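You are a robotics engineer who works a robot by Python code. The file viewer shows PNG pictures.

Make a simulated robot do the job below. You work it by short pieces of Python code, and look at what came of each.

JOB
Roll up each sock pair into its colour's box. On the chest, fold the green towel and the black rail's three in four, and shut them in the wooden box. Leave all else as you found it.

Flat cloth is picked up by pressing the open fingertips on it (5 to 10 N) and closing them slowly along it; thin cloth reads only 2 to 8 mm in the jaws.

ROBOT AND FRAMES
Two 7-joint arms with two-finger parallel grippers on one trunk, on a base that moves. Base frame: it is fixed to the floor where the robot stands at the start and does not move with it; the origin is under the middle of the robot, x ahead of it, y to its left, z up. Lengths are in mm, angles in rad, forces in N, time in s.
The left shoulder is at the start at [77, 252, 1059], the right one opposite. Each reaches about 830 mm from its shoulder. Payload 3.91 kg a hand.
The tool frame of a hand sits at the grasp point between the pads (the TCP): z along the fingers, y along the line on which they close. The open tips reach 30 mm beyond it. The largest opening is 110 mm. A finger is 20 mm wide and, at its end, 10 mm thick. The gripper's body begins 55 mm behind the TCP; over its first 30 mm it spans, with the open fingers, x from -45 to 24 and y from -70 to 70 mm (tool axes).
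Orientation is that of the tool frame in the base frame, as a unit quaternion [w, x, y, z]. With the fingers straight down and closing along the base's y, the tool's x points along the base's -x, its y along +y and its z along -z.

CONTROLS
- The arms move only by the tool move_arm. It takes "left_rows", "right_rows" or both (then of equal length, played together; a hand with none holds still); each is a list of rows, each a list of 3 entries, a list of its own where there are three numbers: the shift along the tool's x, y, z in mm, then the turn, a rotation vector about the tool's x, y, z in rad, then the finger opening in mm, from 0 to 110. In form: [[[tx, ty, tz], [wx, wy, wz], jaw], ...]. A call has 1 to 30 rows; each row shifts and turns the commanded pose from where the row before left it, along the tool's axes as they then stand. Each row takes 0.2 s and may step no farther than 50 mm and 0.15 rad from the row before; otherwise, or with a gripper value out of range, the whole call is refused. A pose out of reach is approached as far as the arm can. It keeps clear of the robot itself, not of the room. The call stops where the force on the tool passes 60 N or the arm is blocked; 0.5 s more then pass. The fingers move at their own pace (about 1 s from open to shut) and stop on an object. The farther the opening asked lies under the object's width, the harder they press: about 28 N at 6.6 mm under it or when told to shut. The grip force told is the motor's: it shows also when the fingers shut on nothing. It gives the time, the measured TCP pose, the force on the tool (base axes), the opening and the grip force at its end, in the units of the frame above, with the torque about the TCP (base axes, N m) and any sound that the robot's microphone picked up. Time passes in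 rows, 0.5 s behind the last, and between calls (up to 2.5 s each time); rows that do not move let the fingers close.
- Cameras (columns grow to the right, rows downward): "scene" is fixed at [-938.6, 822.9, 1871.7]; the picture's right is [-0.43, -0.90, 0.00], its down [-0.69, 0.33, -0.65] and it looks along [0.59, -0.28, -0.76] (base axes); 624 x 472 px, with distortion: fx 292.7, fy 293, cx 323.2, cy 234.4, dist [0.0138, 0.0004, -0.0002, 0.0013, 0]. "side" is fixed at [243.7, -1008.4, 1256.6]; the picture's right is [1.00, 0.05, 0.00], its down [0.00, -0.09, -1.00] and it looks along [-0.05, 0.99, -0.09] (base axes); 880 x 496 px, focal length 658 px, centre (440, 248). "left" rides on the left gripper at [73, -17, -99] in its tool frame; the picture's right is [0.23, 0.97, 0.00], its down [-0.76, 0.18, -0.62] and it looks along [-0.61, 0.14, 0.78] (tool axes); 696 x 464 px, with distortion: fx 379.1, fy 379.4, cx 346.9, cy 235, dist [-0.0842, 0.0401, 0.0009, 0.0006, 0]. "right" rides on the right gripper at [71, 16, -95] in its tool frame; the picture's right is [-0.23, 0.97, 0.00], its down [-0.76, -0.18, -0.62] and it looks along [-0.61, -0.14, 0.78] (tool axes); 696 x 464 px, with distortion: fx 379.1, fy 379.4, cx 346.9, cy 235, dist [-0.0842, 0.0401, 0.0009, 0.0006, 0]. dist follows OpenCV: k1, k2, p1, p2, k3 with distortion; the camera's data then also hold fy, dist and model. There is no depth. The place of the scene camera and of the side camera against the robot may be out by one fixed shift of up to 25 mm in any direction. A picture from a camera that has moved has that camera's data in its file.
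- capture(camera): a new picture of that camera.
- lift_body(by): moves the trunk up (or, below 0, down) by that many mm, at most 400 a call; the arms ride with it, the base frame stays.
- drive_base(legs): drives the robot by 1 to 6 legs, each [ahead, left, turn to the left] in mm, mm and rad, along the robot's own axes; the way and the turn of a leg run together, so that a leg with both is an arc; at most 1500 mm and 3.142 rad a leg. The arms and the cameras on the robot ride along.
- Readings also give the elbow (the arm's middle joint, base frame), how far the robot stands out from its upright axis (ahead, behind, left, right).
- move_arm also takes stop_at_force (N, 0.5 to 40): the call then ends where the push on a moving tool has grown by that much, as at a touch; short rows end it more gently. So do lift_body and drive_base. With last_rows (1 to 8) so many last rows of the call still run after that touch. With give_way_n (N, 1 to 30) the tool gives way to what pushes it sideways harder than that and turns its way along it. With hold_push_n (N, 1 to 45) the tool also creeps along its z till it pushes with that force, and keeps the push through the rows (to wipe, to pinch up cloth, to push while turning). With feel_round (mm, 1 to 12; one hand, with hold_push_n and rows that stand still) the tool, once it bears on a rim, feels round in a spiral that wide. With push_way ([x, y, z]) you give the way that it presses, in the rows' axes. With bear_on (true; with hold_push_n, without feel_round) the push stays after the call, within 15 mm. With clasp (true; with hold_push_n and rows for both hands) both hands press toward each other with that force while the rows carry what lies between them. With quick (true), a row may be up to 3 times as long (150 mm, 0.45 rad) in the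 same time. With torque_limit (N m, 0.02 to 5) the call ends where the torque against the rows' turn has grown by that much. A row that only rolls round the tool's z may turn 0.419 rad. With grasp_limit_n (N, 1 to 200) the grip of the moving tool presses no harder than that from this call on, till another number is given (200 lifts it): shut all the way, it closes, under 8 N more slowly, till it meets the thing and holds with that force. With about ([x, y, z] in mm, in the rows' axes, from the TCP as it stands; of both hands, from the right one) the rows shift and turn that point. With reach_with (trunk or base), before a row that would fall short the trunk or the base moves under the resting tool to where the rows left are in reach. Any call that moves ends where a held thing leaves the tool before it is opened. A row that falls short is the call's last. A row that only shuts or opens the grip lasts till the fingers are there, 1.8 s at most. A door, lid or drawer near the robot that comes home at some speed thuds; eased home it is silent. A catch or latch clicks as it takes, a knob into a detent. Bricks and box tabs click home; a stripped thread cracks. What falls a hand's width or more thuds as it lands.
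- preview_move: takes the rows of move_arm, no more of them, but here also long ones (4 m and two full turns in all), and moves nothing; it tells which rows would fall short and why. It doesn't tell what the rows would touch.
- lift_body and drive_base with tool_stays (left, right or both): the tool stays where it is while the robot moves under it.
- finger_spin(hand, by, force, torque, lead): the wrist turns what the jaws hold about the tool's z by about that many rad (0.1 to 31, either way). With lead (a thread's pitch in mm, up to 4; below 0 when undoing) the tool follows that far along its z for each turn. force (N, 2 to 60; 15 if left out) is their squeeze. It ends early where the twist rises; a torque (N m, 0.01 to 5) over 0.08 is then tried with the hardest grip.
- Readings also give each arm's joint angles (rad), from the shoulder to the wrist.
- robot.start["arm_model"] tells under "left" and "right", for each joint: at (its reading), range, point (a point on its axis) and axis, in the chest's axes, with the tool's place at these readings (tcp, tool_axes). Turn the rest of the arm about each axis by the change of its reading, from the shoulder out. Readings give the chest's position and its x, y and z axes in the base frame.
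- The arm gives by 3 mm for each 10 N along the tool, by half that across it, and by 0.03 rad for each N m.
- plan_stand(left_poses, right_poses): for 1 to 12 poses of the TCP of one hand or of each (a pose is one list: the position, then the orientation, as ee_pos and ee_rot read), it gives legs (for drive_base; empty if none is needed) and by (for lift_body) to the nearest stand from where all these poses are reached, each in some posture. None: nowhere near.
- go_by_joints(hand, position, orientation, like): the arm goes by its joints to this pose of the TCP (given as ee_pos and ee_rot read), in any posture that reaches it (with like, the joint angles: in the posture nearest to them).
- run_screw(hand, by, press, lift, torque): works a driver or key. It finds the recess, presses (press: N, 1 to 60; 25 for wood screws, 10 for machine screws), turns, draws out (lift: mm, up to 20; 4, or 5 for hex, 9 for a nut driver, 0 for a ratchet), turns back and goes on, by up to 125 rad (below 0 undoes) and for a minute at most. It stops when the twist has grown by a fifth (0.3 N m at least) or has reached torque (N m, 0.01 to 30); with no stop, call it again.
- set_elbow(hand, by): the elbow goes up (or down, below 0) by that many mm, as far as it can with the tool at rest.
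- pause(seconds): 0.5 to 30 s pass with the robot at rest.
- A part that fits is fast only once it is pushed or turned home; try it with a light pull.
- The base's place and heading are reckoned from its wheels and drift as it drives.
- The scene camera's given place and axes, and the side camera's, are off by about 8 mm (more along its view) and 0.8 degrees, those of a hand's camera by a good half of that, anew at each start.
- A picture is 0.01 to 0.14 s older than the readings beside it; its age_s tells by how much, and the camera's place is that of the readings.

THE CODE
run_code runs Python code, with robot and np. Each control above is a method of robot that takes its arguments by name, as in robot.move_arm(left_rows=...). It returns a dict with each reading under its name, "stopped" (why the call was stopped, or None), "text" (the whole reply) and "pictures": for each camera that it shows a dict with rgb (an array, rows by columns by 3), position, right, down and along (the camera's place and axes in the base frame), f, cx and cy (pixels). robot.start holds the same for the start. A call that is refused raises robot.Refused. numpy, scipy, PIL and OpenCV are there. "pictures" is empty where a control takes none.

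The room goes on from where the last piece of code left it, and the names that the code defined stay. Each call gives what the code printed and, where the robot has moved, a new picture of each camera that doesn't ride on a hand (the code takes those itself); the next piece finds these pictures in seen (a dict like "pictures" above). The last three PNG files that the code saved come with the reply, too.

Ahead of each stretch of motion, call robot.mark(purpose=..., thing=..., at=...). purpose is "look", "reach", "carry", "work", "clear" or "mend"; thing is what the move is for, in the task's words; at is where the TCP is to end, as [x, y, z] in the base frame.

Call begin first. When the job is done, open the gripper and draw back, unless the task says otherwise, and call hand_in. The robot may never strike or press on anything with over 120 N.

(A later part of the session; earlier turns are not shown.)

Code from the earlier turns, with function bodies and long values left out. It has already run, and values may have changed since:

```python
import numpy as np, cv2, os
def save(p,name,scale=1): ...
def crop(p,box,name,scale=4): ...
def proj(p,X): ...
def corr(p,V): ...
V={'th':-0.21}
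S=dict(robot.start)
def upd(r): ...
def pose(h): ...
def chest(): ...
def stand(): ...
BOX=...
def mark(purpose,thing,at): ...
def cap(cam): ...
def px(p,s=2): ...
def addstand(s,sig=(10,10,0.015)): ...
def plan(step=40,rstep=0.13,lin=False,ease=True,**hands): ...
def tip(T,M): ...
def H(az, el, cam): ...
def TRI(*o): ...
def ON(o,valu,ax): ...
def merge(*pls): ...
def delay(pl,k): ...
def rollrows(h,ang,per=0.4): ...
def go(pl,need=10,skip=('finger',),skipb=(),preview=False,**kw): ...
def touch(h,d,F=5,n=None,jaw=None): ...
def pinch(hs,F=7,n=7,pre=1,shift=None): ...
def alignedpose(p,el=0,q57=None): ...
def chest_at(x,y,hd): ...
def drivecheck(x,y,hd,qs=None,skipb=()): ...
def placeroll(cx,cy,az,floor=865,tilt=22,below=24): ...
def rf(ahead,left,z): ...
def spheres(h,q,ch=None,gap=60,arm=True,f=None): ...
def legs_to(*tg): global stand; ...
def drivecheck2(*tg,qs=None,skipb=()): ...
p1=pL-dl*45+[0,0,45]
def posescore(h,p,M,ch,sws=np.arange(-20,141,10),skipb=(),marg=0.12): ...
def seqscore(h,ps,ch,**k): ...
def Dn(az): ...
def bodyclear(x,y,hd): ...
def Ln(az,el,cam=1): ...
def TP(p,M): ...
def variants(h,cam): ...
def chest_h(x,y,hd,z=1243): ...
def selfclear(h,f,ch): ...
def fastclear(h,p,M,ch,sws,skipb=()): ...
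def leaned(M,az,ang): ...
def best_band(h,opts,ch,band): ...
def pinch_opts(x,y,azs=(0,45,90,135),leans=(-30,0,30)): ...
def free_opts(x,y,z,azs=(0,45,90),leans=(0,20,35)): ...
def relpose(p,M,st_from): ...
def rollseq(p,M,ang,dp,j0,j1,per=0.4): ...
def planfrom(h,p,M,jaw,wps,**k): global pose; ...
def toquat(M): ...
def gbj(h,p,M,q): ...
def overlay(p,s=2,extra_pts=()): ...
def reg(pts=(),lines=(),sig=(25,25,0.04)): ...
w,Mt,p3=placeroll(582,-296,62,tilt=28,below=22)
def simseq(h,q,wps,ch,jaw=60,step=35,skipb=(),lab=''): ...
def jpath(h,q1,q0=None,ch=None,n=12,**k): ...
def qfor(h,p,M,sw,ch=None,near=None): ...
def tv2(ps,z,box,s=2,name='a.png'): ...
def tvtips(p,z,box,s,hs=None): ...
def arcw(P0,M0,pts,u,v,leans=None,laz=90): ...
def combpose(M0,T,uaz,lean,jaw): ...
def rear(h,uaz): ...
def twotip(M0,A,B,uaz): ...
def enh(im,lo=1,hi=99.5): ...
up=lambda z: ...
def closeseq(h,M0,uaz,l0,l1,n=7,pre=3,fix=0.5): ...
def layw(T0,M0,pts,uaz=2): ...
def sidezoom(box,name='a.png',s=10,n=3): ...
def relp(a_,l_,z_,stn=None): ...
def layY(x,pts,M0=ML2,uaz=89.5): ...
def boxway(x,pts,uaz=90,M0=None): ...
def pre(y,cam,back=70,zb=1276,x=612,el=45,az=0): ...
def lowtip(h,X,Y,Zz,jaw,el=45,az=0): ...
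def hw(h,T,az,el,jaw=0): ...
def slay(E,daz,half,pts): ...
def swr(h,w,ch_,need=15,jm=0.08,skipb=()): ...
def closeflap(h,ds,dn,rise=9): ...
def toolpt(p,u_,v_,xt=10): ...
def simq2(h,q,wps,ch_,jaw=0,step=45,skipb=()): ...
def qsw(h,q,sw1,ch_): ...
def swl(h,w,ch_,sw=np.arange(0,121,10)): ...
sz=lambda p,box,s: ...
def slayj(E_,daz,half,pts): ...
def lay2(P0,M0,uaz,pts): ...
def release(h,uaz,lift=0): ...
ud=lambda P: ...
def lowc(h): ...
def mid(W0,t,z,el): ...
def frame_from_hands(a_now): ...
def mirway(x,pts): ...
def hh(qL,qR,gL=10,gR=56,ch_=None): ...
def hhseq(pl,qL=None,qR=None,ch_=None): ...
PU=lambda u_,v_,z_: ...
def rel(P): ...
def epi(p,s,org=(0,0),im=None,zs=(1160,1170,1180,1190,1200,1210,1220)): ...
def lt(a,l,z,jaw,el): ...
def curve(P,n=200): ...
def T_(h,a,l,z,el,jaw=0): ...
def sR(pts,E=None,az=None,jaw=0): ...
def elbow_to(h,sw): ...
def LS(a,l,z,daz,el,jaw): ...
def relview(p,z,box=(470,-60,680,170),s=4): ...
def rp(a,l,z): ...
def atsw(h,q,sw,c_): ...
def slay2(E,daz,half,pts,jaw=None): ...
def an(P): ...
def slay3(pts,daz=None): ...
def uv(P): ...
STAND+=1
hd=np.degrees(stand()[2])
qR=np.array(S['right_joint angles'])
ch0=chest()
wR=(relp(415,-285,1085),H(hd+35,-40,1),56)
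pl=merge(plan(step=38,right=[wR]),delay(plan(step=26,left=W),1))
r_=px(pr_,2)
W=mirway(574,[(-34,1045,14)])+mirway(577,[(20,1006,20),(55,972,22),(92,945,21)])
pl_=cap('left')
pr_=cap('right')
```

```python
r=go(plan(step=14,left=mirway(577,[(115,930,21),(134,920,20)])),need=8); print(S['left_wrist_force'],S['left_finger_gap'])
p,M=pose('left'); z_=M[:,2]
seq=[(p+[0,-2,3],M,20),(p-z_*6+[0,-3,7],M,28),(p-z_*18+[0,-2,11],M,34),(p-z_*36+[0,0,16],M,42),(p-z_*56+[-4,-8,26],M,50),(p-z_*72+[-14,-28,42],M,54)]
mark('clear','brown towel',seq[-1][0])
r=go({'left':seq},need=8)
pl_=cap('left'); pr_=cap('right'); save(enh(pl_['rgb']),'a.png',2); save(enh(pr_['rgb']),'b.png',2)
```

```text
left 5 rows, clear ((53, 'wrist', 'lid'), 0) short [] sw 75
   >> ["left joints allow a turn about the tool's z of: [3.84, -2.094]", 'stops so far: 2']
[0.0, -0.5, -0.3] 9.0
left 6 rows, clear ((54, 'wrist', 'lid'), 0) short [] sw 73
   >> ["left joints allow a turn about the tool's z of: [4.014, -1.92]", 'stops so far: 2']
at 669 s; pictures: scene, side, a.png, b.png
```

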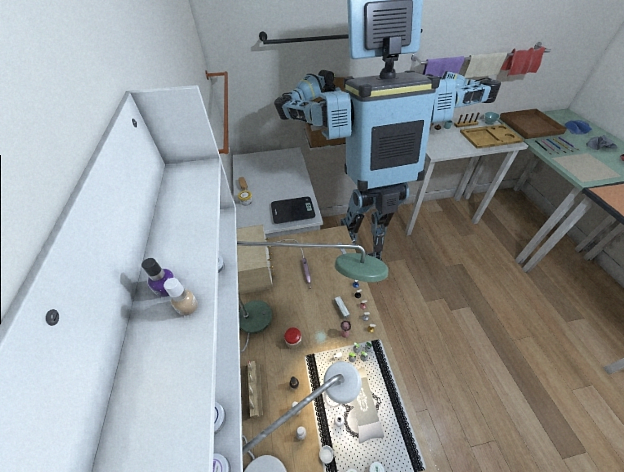

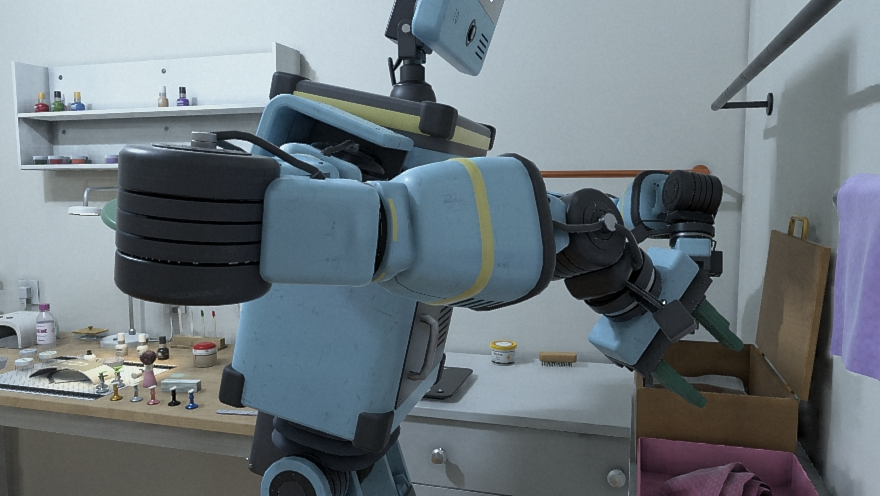

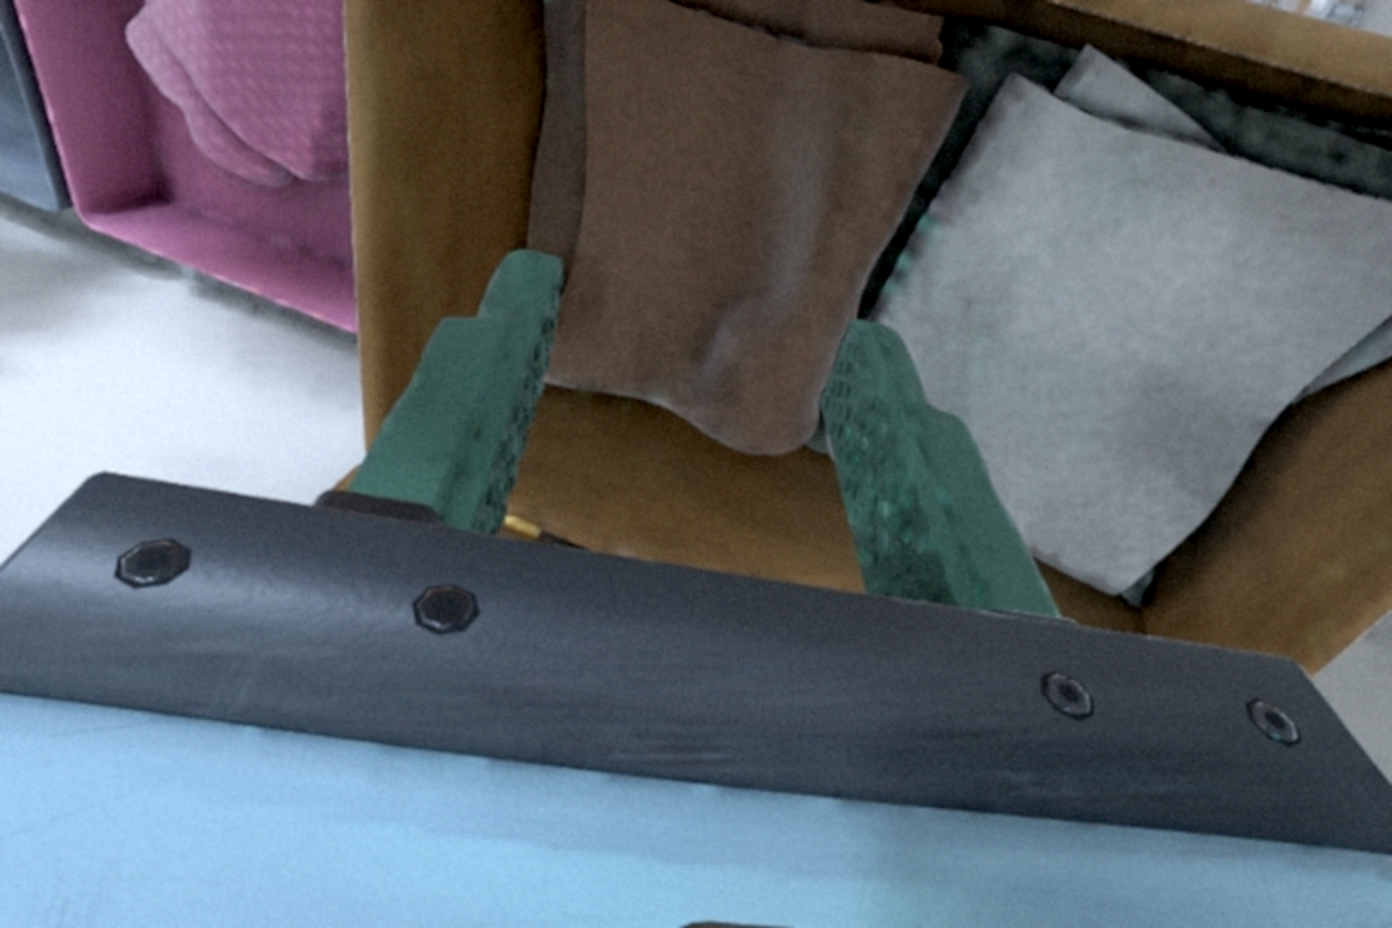

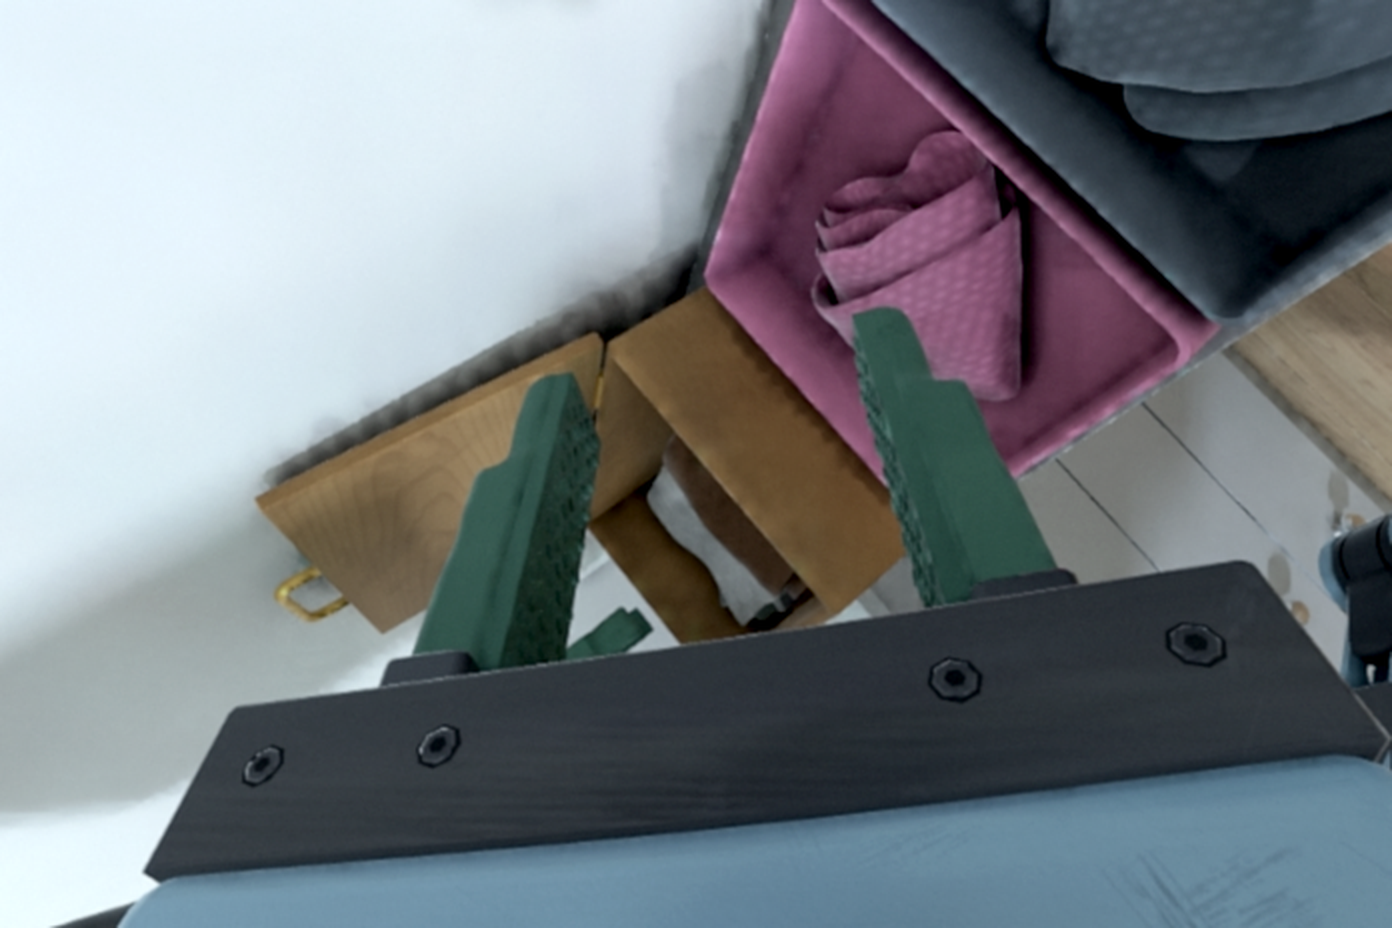

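```python
ps=sidezoom((760,205,840,265),'a.png',14,n=5)
ims=[cap('right') for i in range(4)]; pr_=ims[0]; im=np.mean([p['rgb'] for p in ims],0).astype('u1')
crop(im,(115,235,205,325),'b.png',12); crop(im,(270,150,340,225),'c.png',10)
print(BOX['lid'],[k for k in BOX])
```

```text
[685, 720, 9, 318, 968, 1210] ['chest', 'scale', 'jar', 'brush', 'wallY', 'wallX', 'shelf', 'wbF', 'wbB', 'wbL', 'wbR', 'lid', 'sb', 'orail', 'brail', 'ntab', 'lamp', 'wshelf', 'wtab', 'drawers', 'prail', 'knobL', 'knobR', 'chestB']
at 669 s; pictures: a.png, b.png, c.png
```

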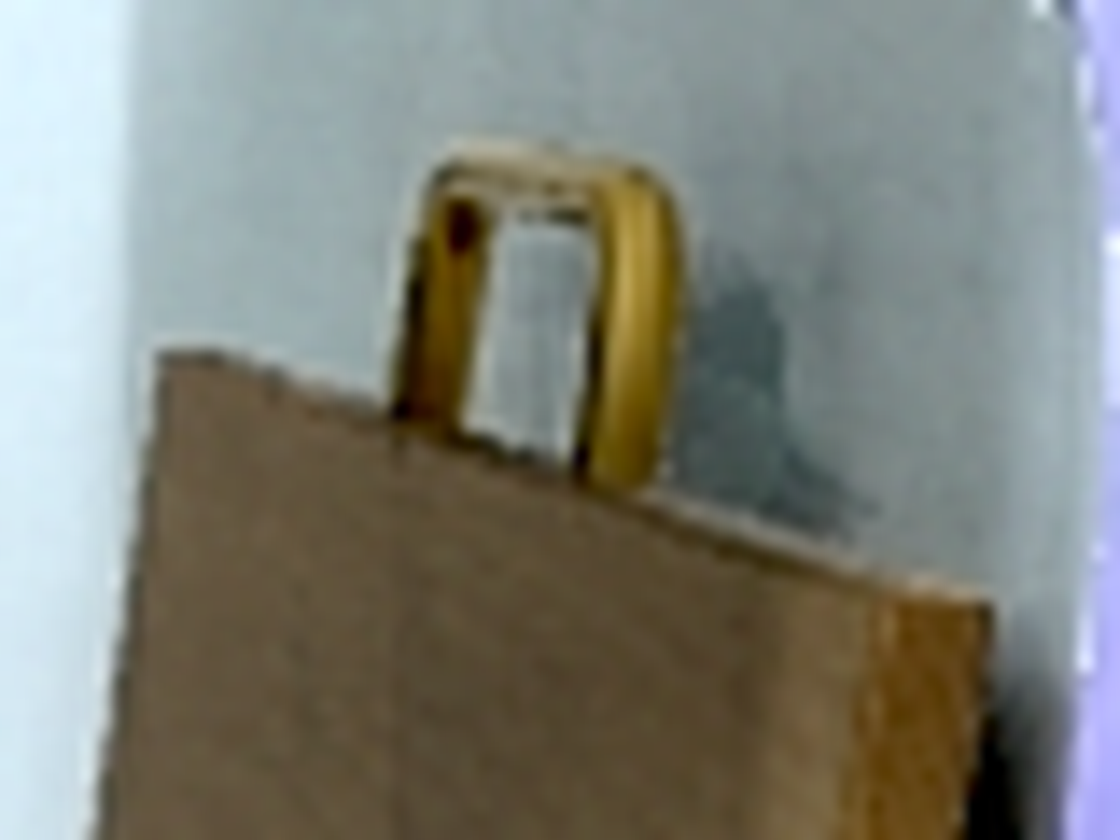

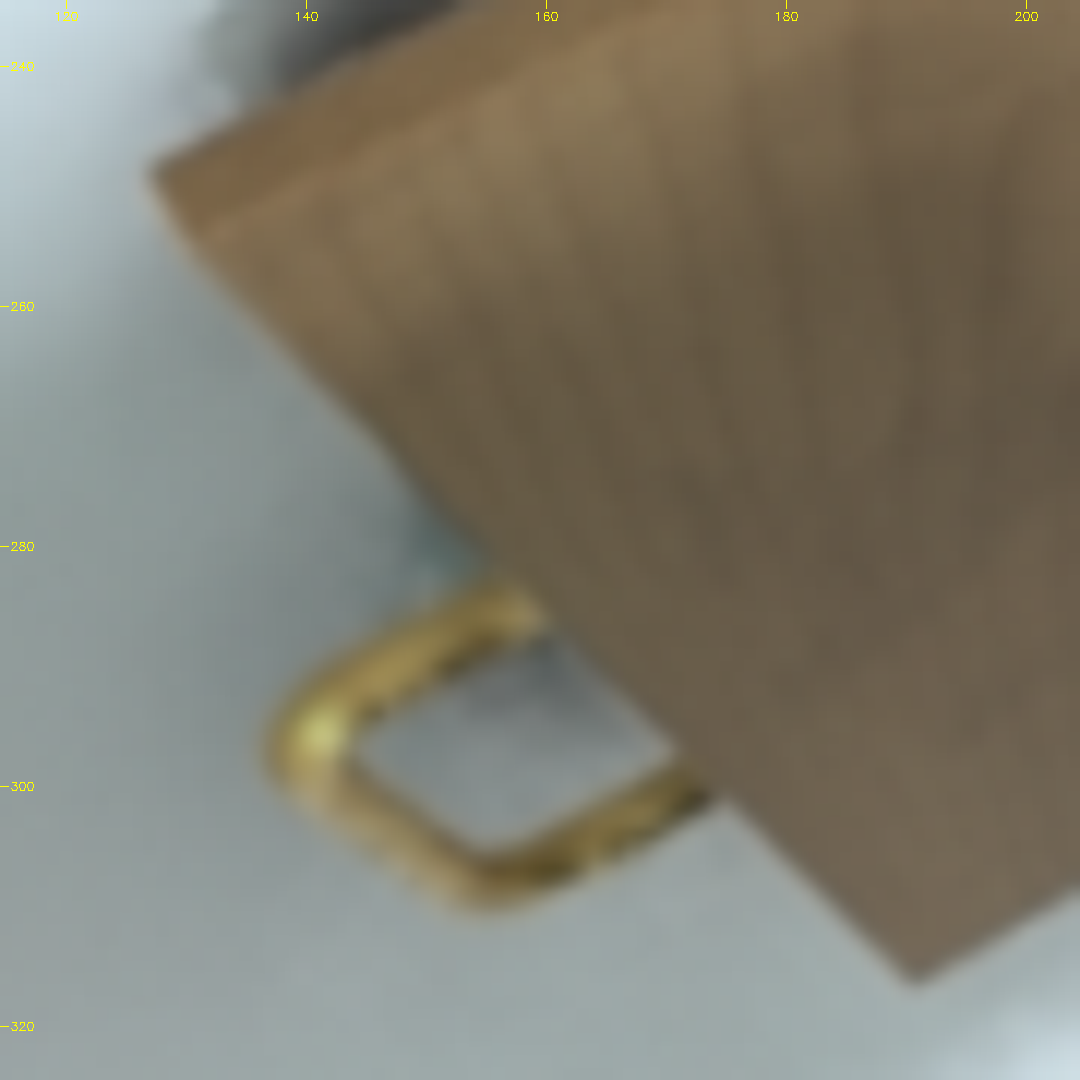

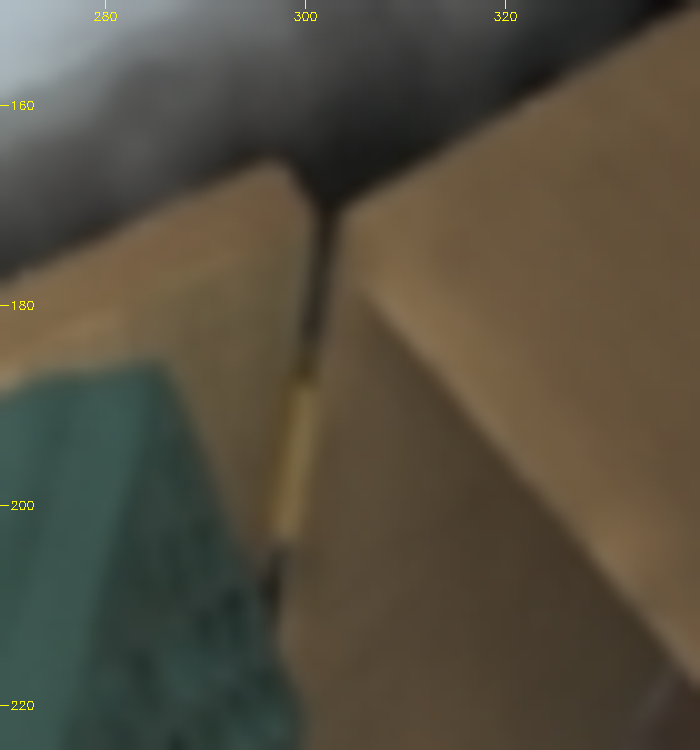

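```python
s_=sz(ps,(760,205),14); r_=sz(pr_,(115,235),12); r2_=sz(pr_,(270,150),10)
for nm,o in dict(lidR_in=(r_(200,245),s_(880,592)),lidR_out=(r_(150,170),s_(992,603)),lidL_in=(r_(917,985),s_(160,352)),legR=(r_(520,608),s_(622,488)),legL=(r_(700,780),s_(428,425)),barR=(r_(305,745),s_(640,195)),barL=(r_(485,885),s_(452,180))).items():
    P,e=TRI(*o); print(nm,np.round(P),np.round(e,1),'| R on Y',)
print('lid corners on known Y',np.round(ON(r_(200,245),V['by0'],1)),np.round(ON(r_(917,985),V['by1'],1)),np.round(ON(s_(880,592),V['by0'],1)),np.round(ON(s_(160,352),V['by1'],1)))
for y in (125,130): print(y,np.round(ON(r_(305,745),y,1)),np.round(ON(s_(640,195),y,1)),np.round(ON(r_(485,885),327-y,1)),np.round(ON(s_(452,180),327-y,1)))
print('hinge',np.round(ON(r2_(325,215),V['by0'],1)),'box corner',np.round(ON(r2_(343,210),V['by0'],1)),V['bx1'],V['bz1'],V['bx0'])
```

```text
lidR_in [ 707.   14. 1170.] [1.7 1.7] | R on Y
lidR_out [ 716.   15. 1170.] [2.3 2.3] | R on Y
lidL_in [ 700.  304. 1172.] [2.8 2.8] | R on Y
legR [ 708.  121. 1172.] [3.8 3.8] | R on Y
legL [ 706.  193. 1172.] [3.3 3.3] | R on Y
barR [ 714.  138. 1199.] [2.1 2.1] | R on Y
barL [ 707.  188. 1198.] [1.9 1.9] | R on Y
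lid corners on known Y [ 703.    7. 1171.] [ 700.  313. 1174.] [ 707.    7. 1169.] [ 704.  313. 1170.]
125 [ 707.  125. 1199.] [ 712.  125. 1199.] [ 710.  202. 1201.] [ 711.  202. 1196.]
130 [ 709.  130. 1200.] [ 714.  130. 1199.] [ 708.  197. 1200.] [ 710.  197. 1197.]
hinge [685.   7. 976.] box corner [684.   7. 974.] 686.3544920348992 970.0908263259959 487.85853196042024
at 669 s; pictures: none, as the robot has not moved
```

```python
HG=np.array([686.5,163,971.]); RP=219; TH0=5.9; TH1=-88.5   # angle from upright, + toward the wall
def lidpose(th,el,jaw=0,back=0,dep=9,R=None):
    R=RP if R is None else R
    M=leaned(Dn(180),0,90+el); Pv=HG+R*np.array([np.sin(np.radians(th)),0,np.cos(np.radians(th))])
    return (Pv+(dep-back-30)*M[:,2],M,jaw)
qL=np.array(S['left_joint angles']); qR=np.array(S['right_joint angles']); ch0=chest(); print(pose('left')[0],np.round(qL,2))
for e0,e1 in [(-45,-45),(-45,-30),(-35,-35),(-30,-30),(-40,-15)]:
    print(e0,e1)
    q1=simseq('left',qL,[lidpose(TH0,e0,104,back=70)],ch0,jaw=54); q2=simseq('left',q1,[lidpose(TH0,e0,104)],ch0,jaw=104,skipb=('lid',))
    q3=simseq('left',q2,[lidpose(TH0+(TH1-TH0)*t,e0+(e1-e0)*t) for t in np.linspace(0.1,1,10)],ch0,jaw=80,skipb=('lid',)); q4=simseq('left',q3,[lidpose(TH1,e1,104,back=45)],ch0,jaw=104,skipb=('lid',))
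```

```text
[ 563.1  140.7 1057.7] [ 1.5  0.6 -1.2  1.8  1.6 -1.5  1.1]
-45 -45
     left 8 clear ((36, 'wrist2', 'brail'), 7) self 103 short [] jm 0.37 minq4 1.83 sw [73, 77, 81] [1.9, 0.6, -1.3, 1.9, 1.0, -1.6, 1.2]
     left 3 clear ((23, 'wrist', 'brail'), 2) self 100 short [] jm 0.41 minq4 1.74 sw [81, 81, 81] [1.8, 0.5, -1.3, 1.7, 0.9, -1.5, 1.1]
     left 14 clear ((24, 'wrist', 'brail'), 0) self 68 short [9, 10, 11, 12, 13] jm 0.0 minq4 1.75 sw [81, 83, 84] [1.4, 0.6, -1.8, 2.5, 0.3, -1.8, 1.8]
     left 2 clear ((95, 'body', 'wbF'), 0) self 57 short [0, 1] jm 0.0 minq4 2.51 sw [82, 81, 81] [1.5, 0.5, -1.7, 2.5, 0.5, -1.9, 1.8]
-45 -30
     left 8 clear ((36, 'wrist2', 'brail'), 7) self 103 short [] jm 0.37 minq4 1.83 sw [73, 77, 81] [1.9, 0.6, -1.3, 1.9, 1.0, -1.6, 1.2]
     left 3 clear ((23, 'wrist', 'brail'), 2) self 100 short [] jm 0.41 minq4 1.74 sw [81, 81, 81] [1.8, 0.5, -1.3, 1.7, 0.9, -1.5, 1.1]
     left 14 clear ((25, 'wrist', 'brail'), 0) self 44 short [8, 9, 10, 11, 12, 13] jm 0.0 minq4 1.75 sw [81, 85, 86] [1.4, 0.6, -2.0, 2.5, -0.1, -1.9, 1.9]
     left 2 clear ((97, 'body', 'wbF'), 0) self 20 short [0, 1] jm 0.0 minq4 2.51 sw [84, 62, 62] [1.0, 0.5, -1.7, 2.5, -0.3, -2.0, 1.5]
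-35 -35
     left 9 clear ((70, 'body', 'brail'), 8) self 109 short [] jm 0.4 minq4 1.84 sw [73, 77, 82] [1.9, 0.6, -1.3, 2.0, 0.8, -1.6, 1.3]
     left 3 clear ((60, 'wrist', 'brail'), 2) self 105 short [] jm 0.44 minq4 1.86 sw [82, 82, 82] [1.8, 0.6, -1.4, 1.9, 0.7, -1.4, 1.2]
     left 14 clear ((60, 'wrist', 'brail'), 0) self 56 short [8, 9, 10, 11, 12, 13] jm 0.02 minq4 1.87 sw [82, 84, 84] [1.4, 0.6, -1.9, 2.5, 0.0, -1.8, 1.8]
     left 2 clear ((89, 'body', 'wbF'), 0) self 35 short [0, 1] jm 0.01 minq4 2.49 sw [82, 92, 92] [1.6, 0.4, -2.0, 2.5, 0.2, -2.0, 2.1]
-30 -30
     left 10 clear ((75, 'body', 'lid'), 0) self 111 short [] jm 0.4 minq4 1.85 sw [73, 78, 83] [1.8, 0.6, -1.3, 2.1, 0.7, -1.6, 1.3]
     left 3 clear ((69, 'body', 'wallX'), 2) self 107 short [] jm 0.45 minq4 1.91 sw [83, 83, 83] [1.8, 0.6, -1.4, 1.9, 0.6, -1.4, 1.3]
     left 14 clear ((70, 'body', 'wallX'), 0) self 46 short [8, 9, 10, 11, 12, 13] jm 0.01 minq4 1.92 sw [83, 84, 84] [1.4, 0.6, -1.9, 2.5, -0.1, -1.9, 1.8]
     left 2 clear ((94, 'body', 'wbF'), 0) self 21 short [0, 1] jm 0.0 minq4 2.5 sw [81, 62, 62] [1.0, 0.5, -1.7, 2.5, -0.3, -2.0, 1.5]
-40 -15
     left 9 clear ((55, 'wrist2', 'brail'), 8) self 106 short [] jm 0.39 minq4 1.84 sw [73, 77, 82] [1.9, 0.6, -1.3, 2.0, 0.9, -1.6, 1.2]
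     left 3 clear ((42, 'wrist', 'brail'), 2) self 103 short [] jm 0.43 minq4 1.81 sw [82, 82, 82] [1.8, 0.5, -1.3, 1.8, 0.8, -1.5, 1.2]
     left 14 clear ((44, 'wrist', 'brail'), 0) self 28 short [7, 8, 9, 10, 11] jm 0.0 minq4 1.82 sw [82, 85, 88] [1.4, 0.5, -2.2, 2.5, -0.5, -2.0, 1.9]
     left 2 clear ((116, 'body', 'wbF'), 0) self -9 short [1] jm 0.01 minq4 2.5 sw [76, 65, 65] [1.1, 0.6, -2.0, 2.5, -0.8, -2.0, 1.6]
at 669 s; pictures: none, as the robot has not moved
```

```python
for st in [(35,10,2),(15,0,2)]:
    c_=chest_at(*st); print(st); drivecheck2(st)
    for e0,e1 in [(-38,-38),(-38,-25)]:
        q1=simseq('left',qL,[lidpose(TH0,e0,104,back=70)],c_,jaw=54); q2=simseq('left',q1,[lidpose(TH0,e0,104)],c_,jaw=104,skipb=('lid',))
        q3=simseq('left',q2,[lidpose(TH0+(TH1-TH0)*t,e0+(e1-e0)*t) for t in np.linspace(0.1,1,10)],c_,jaw=80,skipb=('lid',)); q4=simseq('left',q3,[lidpose(TH1,e1,104,back=35)],c_,jaw=104,skipb=('lid',)); print('     hh',hh(q3,qR,80,56))
```

```text
(35, 10, 2)
{'left': ((47, 'finger', 'wbF'), 0, 12), 'right': ((91, 'cam', 'prail'), 0, 0)}
     left 9 clear ((62, 'wrist2', 'brail'), 8) self 103 short [] jm 0.49 minq4 1.72 sw [73, 76, 80] [1.9, 0.5, -1.3, 1.7, 0.9, -1.5, 1.1]
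     left 3 clear ((49, 'wrist', 'brail'), 2) self 95 short [] jm 0.6 minq4 1.51 sw [80, 80, 80] [1.8, 0.5, -1.3, 1.5, 0.8, -1.3, 1.0]
     left 14 clear ((50, 'wrist', 'brail'), 0) self 96 short [] jm 0.11 minq4 1.52 sw [80, 82, 83] [1.4, 0.7, -1.7, 2.4, 0.2, -1.6, 1.6]
     left 1 clear ((129, 'body', 'wbF'), 0) self 94 short [] jm 0.04 minq4 2.47 sw [82, 82, 82] [1.4, 0.7, -1.6, 2.5, 0.2, -1.7, 1.6]
     hh (331, 'body', 'finger')
     left 9 clear ((62, 'wrist2', 'brail'), 8) self 103 short [] jm 0.49 minq4 1.72 sw [73, 76, 80] [1.9, 0.5, -1.3, 1.7, 0.9, -1.5, 1.1]
     left 3 clear ((49, 'wrist', 'brail'), 2) self 95 short [] jm 0.6 minq4 1.51 sw [80, 80, 80] [1.8, 0.5, -1.3, 1.5, 0.8, -1.3, 1.0]
     left 14 clear ((51, 'wrist', 'brail'), 0) self 96 short [] jm 0.08 minq4 1.52 sw [80, 83, 84] [1.3, 0.7, -1.8, 2.4, -0.2, -1.6, 1.7]
     left 1 clear ((129, 'body', 'wbF'), 0) self 76 short [] jm 0.04 minq4 2.47 sw [82, 82, 82] [1.3, 0.7, -1.8, 2.5, -0.2, -1.7, 1.7]
     hh (337, 'body', 'finger')
(15, 0, 2)
{'left': ((47, 'finger', 'wbF'), 0, 10), 'right': ((92, 'cam', 'prail'), 0, 0)}
     left 9 clear ((63, 'wrist2', 'brail'), 8) self 102 short [] jm 0.49 minq4 1.64 sw [73, 76, 79] [1.9, 0.5, -1.3, 1.6, 0.9, -1.4, 1.0]
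     left 3 clear ((49, 'wrist', 'brail'), 2) self 93 short [] jm 0.64 minq4 1.42 sw [79, 79, 79] [1.8, 0.5, -1.3, 1.4, 0.8, -1.2, 1.0]
     left 14 clear ((50, 'wrist', 'brail'), 0) self 94 short [] jm 0.16 minq4 1.42 sw [79, 82, 83] [1.4, 0.8, -1.6, 2.3, 0.2, -1.5, 1.6]
     left 1 clear ((129, 'body', 'wbF'), 0) self 114 short [] jm 0.09 minq4 2.43 sw [83, 83, 83] [1.4, 0.8, -1.6, 2.4, 0.2, -1.6, 1.6]
     hh (337, 'body', 'finger')
     left 9 clear ((63, 'wrist2', 'brail'), 8) self 102 short [] jm 0.49 minq4 1.64 sw [73, 76, 79] [1.9, 0.5, -1.3, 1.6, 0.9, -1.4, 1.0]
     left 3 clear ((49, 'wrist', 'brail'), 2) self 93 short [] jm 0.64 minq4 1.42 sw [79, 79, 79] [1.8, 0.5, -1.3, 1.4, 0.8, -1.2, 1.0]
     left 14 clear ((51, 'wrist', 'brail'), 0) self 94 short [] jm 0.13 minq4 1.43 sw [79, 82, 84] [1.3, 0.8, -1.7, 2.3, -0.2, -1.5, 1.7]
     left 1 clear ((129, 'body', 'wbF'), 0) self 96 short [] jm 0.08 minq4 2.43 sw [82, 82, 82] [1.3, 0.8, -1.7, 2.4, -0.2, -1.6, 1.6]
     hh (342, 'body', 'finger')
at 669 s; pictures: none, as the robot has not moved
```

```python
SL=(18,3,2); assert drivecheck2(SL)>30
mark('reach','wooden box lid',lidpose(TH0,-38)[0])
r=upd(robot.drive_base(legs=legs_to(SL))); print(r['stopped'],stand())
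STAND+=1; addstand(STAND)
pl_=cap('left'); pr_=cap('right'); save(overlay(pl_),'a.png'); save(overlay(pr_),'b.png')
```

```text
{'left': ((47, 'finger', 'wbF'), 0, 10), 'right': ((92, 'cam', 'prail'), 0, 0)}
None (np.float64(19.985819797168624), np.float64(4.21491234333763), np.float64(0.03390114761624244))
at 671 s; pictures: scene, side, a.png, b.png
```

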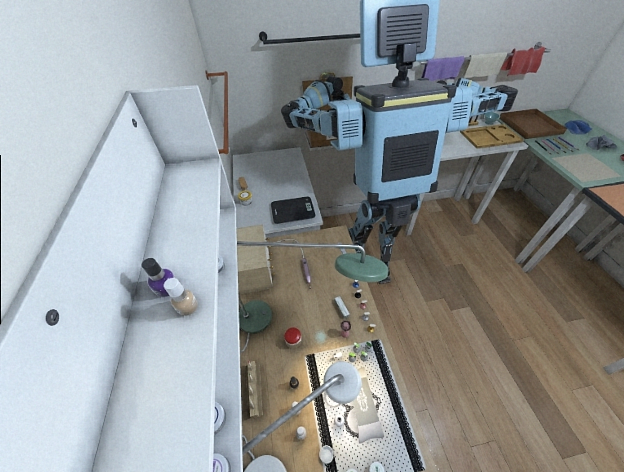

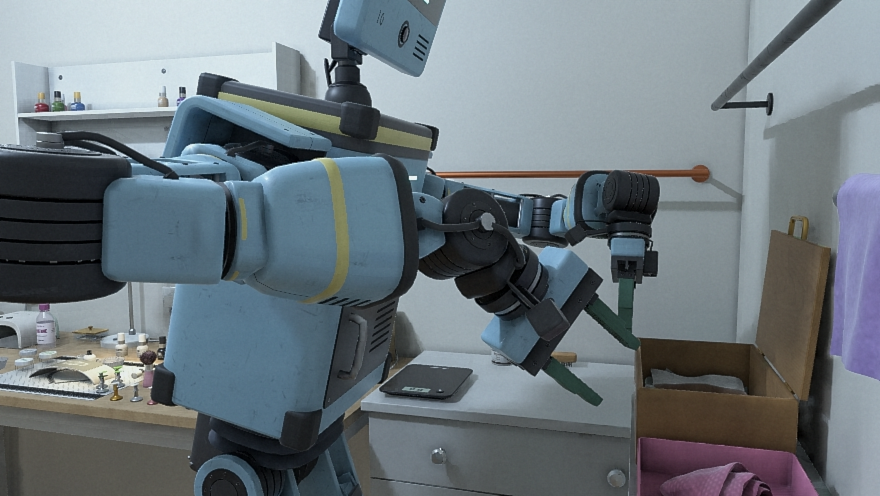

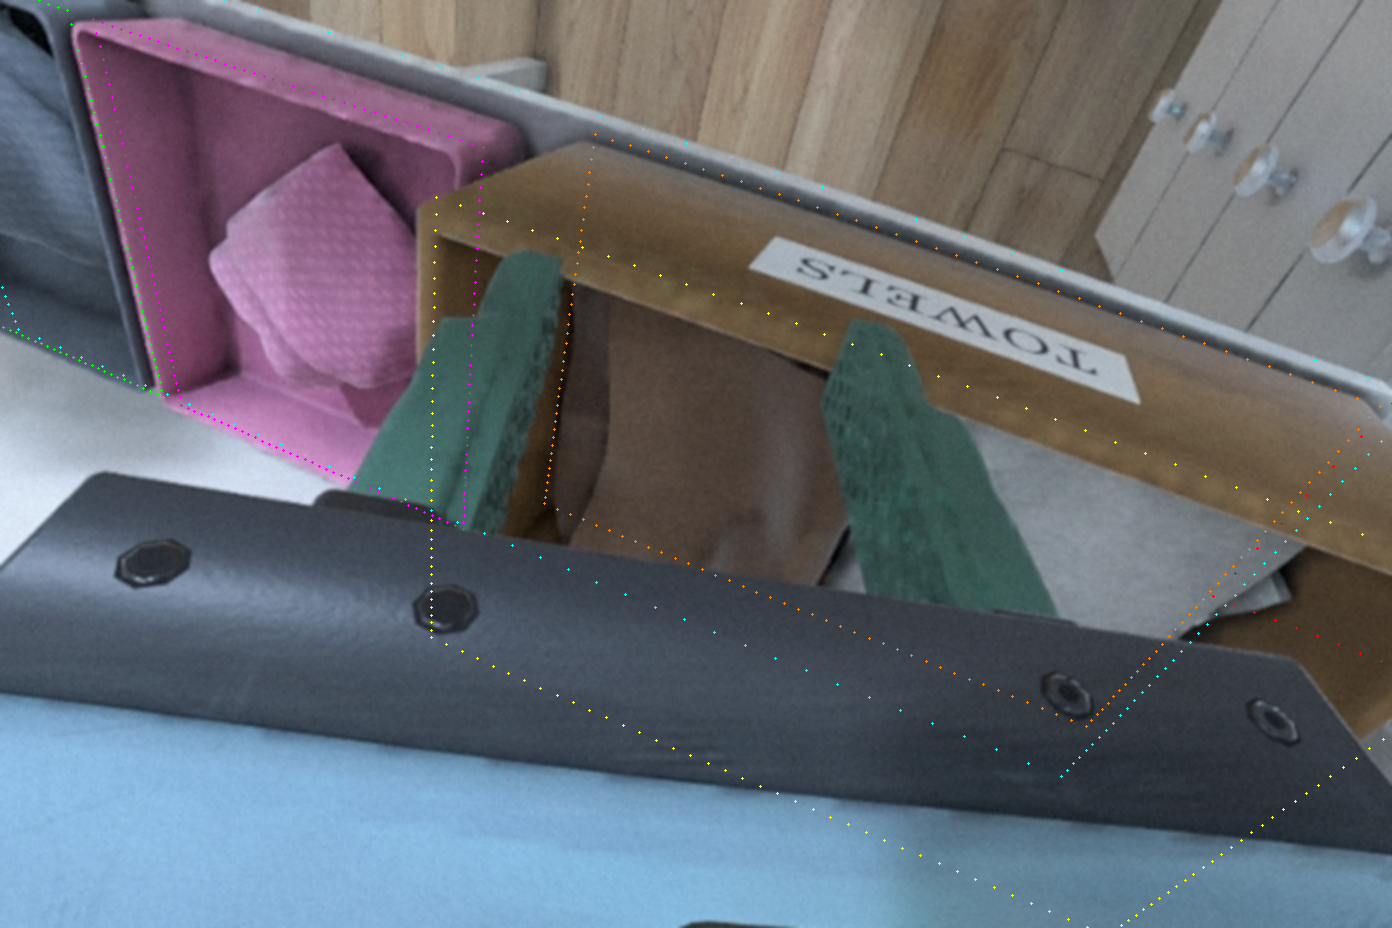

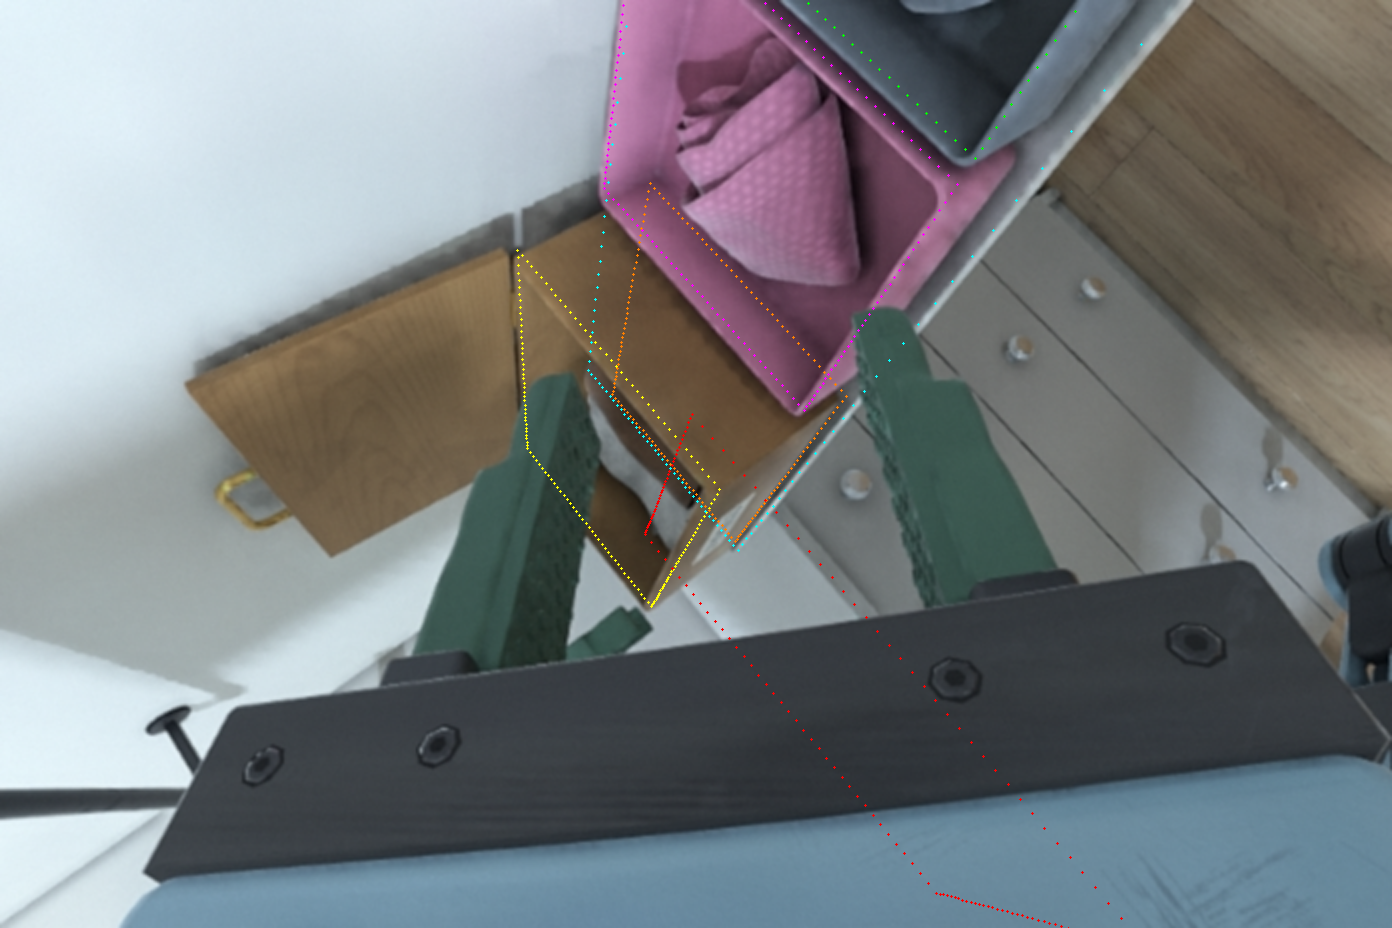

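```python
l_=px(pl_,2); r_=px(pr_,2)
reg(pts=[(('bx0','by0','bz1'),l_(417,204)),(('bx1','by0','bz1'),r_(514,257)),(('bx0','by1','bz1'),r_(649,609))],sig=(10,10,0.01))
w=lidpose(TH0,-38,104,back=52)
mark('reach','wooden box lid',lidpose(TH0,-38)[0])
r=go(plan(step=32,left=[w]))
pl_=cap('left'); pr_=cap('right'); save(pl_,'a.png',2); ps=sidezoom((720,170,840,270),'c.png',8)
```

```text
res px [ 1.8 -1.   0.2 -7.6  1.  -2.6] stand [20.  4.] 1.9 -> [17. 12.] 1.6
left 9 rows, clear ((58, 'wrist2', 'brail'), 8) short [] sw 80
   >> ["left joints allow a turn about the tool's z of: [4.363, -2.967]", 'stops so far: 2']
at 673 s; pictures: scene, side, a.png, c.png
```

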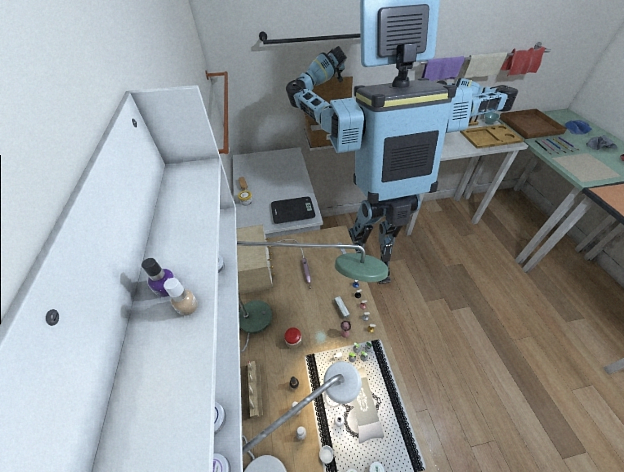

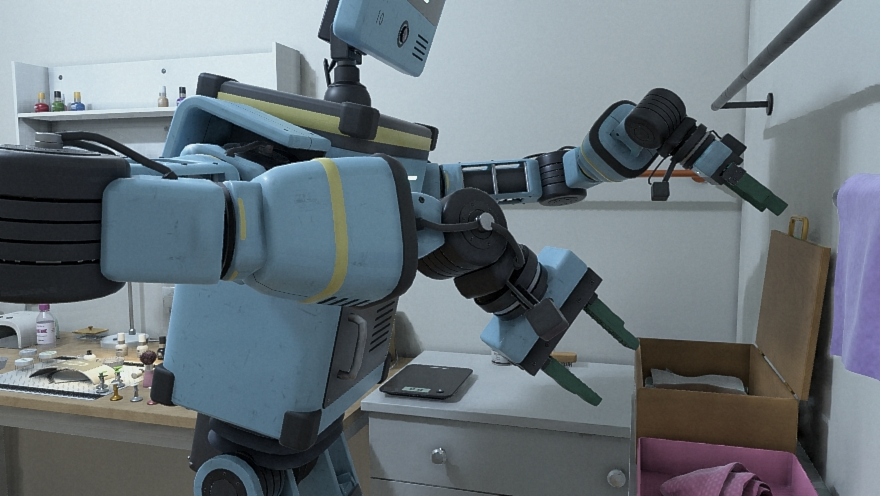

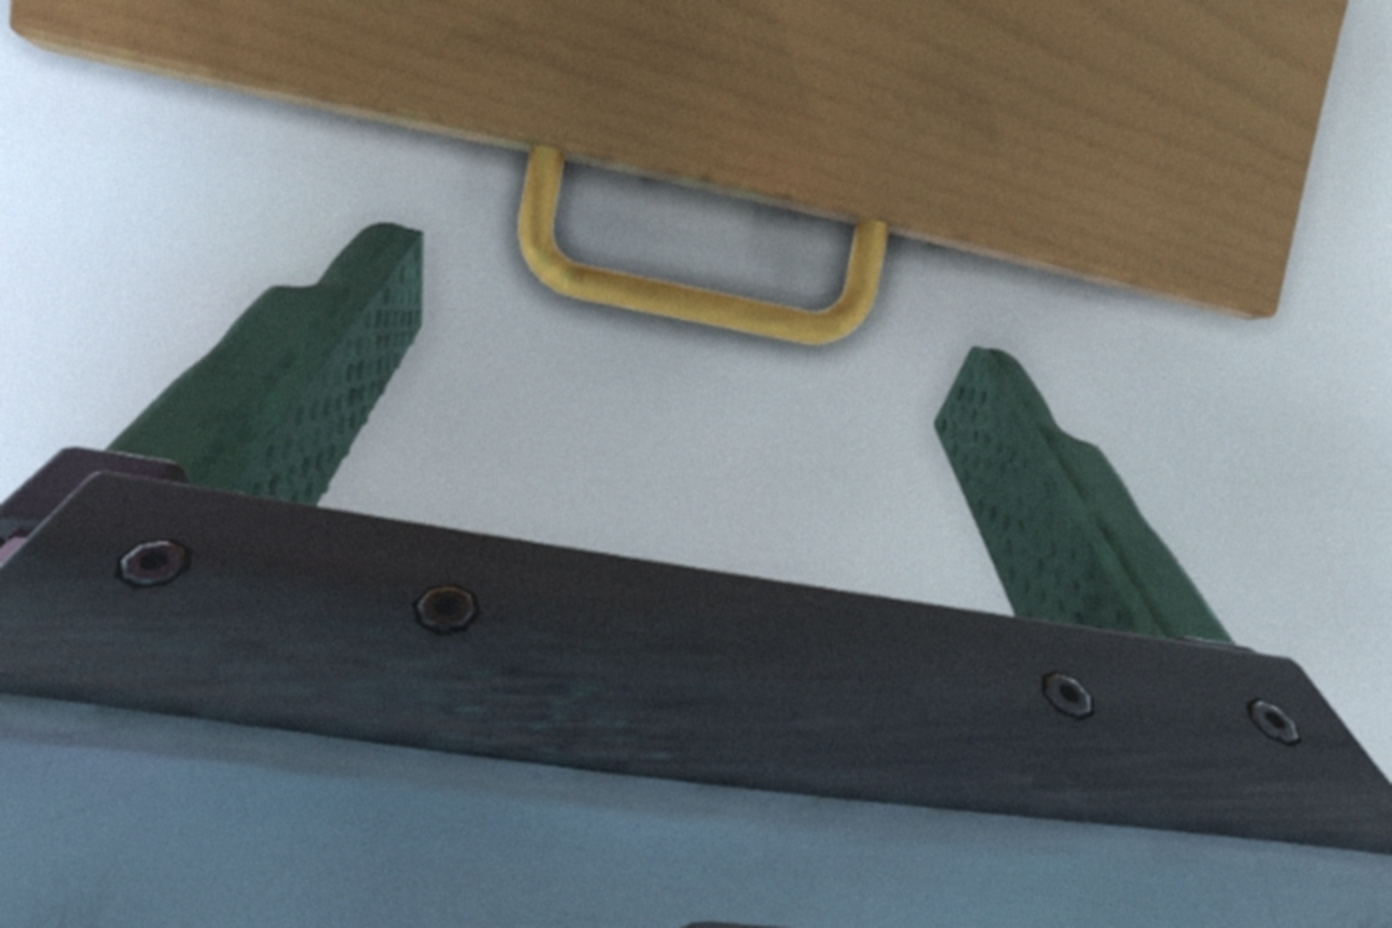

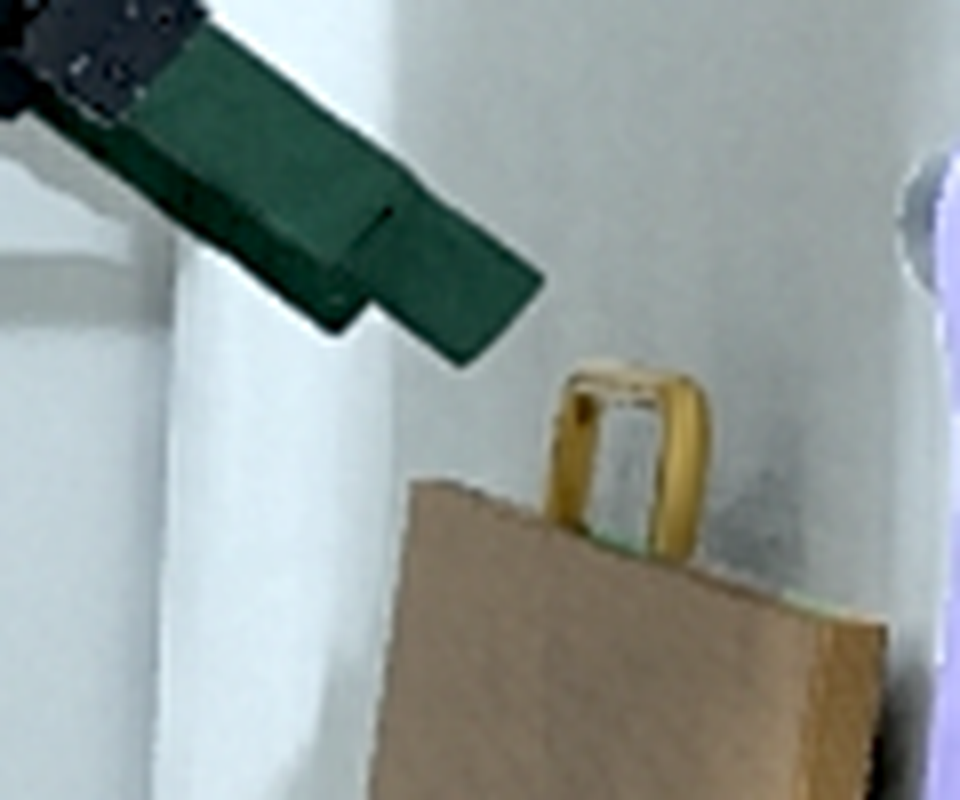

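```python
A=px(pl_,2); B=sz(ps,(720,170),8)
for nm,a,b in (('root1',(546,148),(568,527)),('root1b',(546,148),(672,560)),('root2',(872,222),(568,527)),('root2b',(872,222),(672,560)),('barc',(700,305),(635,388))):
    try: print(nm,TRI(A(*a),B(*b)))
    except Exception as e: print(nm,e)
for a in ((546,148),(872,222),(519,220),(885,270),(700,305),(12,32),(1277,316)):
    print(a,[np.round(ON(A(*a),x,0)) for x in (704,710,716)])
print(pose('left')[0],tip('left') if 'left' else None)
print(lidpose(TH0,-38,104)[0],lidpose(TH0,-38,104)[1])
p1=cap('left'); save(enh(p1['rgb']),'a.png',2)
ps2=sidezoom((700,150,880,330),'b.png',6)
p3=cap('right'); save(enh(p3['rgb']),'c.png',2)
```

```text
root1 (array([ 695.5,  124.2, 1176.8]), array([2.7, 2.7]))
root1b (array([ 711.9,  122.2, 1170.9]), array([2.2, 2.2]))
root2 (array([ 712.1,  203.8, 1170.5]), array([2.2, 2.2]))
root2b (array([ 731.6,  210.2, 1163.5]), array([1.7, 1.7]))
barc (array([ 713.6,  165. , 1199.6]), array([2.4, 2.4]))
(546, 148) [array([ 704.,  123., 1176.]), array([ 710.,  123., 1174.]), array([ 716.,  122., 1172.])]
(872, 222) [array([ 704.,  201., 1176.]), array([ 710.,  203., 1174.]), array([ 716.,  205., 1171.])]
(519, 220) [array([ 704.,  120., 1194.]), array([ 710.,  120., 1192.]), array([ 716.,  119., 1190.])]
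(885, 270) [array([ 704.,  206., 1187.]), array([ 710.,  208., 1185.]), array([ 716.,  210., 1183.])]
(700, 305) [array([ 704.,  164., 1204.]), array([ 710.,  164., 1203.]), array([ 716.,  165., 1202.])]
(12, 32) [array([ 704.,   12., 1177.]), array([ 710.,    7., 1174.]), array([ 716.,    2., 1172.])]
(1277, 316) [array([ 704.,  317., 1174.]), array([ 710.,  323., 1171.]), array([ 716.,  329., 1169.])]
Traceback (most recent call last):
  File "code343", line 7, in <module>
    print(pose('left')[0],tip('left') if 'left' else None)
                          ~~~^^^^^^^^
TypeError: tip() missing 1 required positional argument: 'M'
at 673 s; pictures: none, as the robot has not moved
```

```python
print(pose('left'))
print(lidpose(TH0,-38,104)[0],lidpose(TH0,-38,104)[1])
p1=cap('left'); save(enh(p1['rgb']),'a.png',2)
ps2=sidezoom((700,150,880,330),'b.png',6)
p3=cap('right'); save(enh(p3['rgb']),'c.png',2)
```

```text
(array([ 650.6,  162.4, 1234.3]), array([[-0.6, -0. ,  0.8],
       [-0. ,  1. , -0. ],
       [-0.8, -0. , -0.6]]))
[ 692.5  163.  1201.8] [[-0.6  0.   0.8]
 [ 0.   1.   0. ]
 [-0.8  0.  -0.6]]
at 673 s; pictures: a.png, b.png, c.png
```

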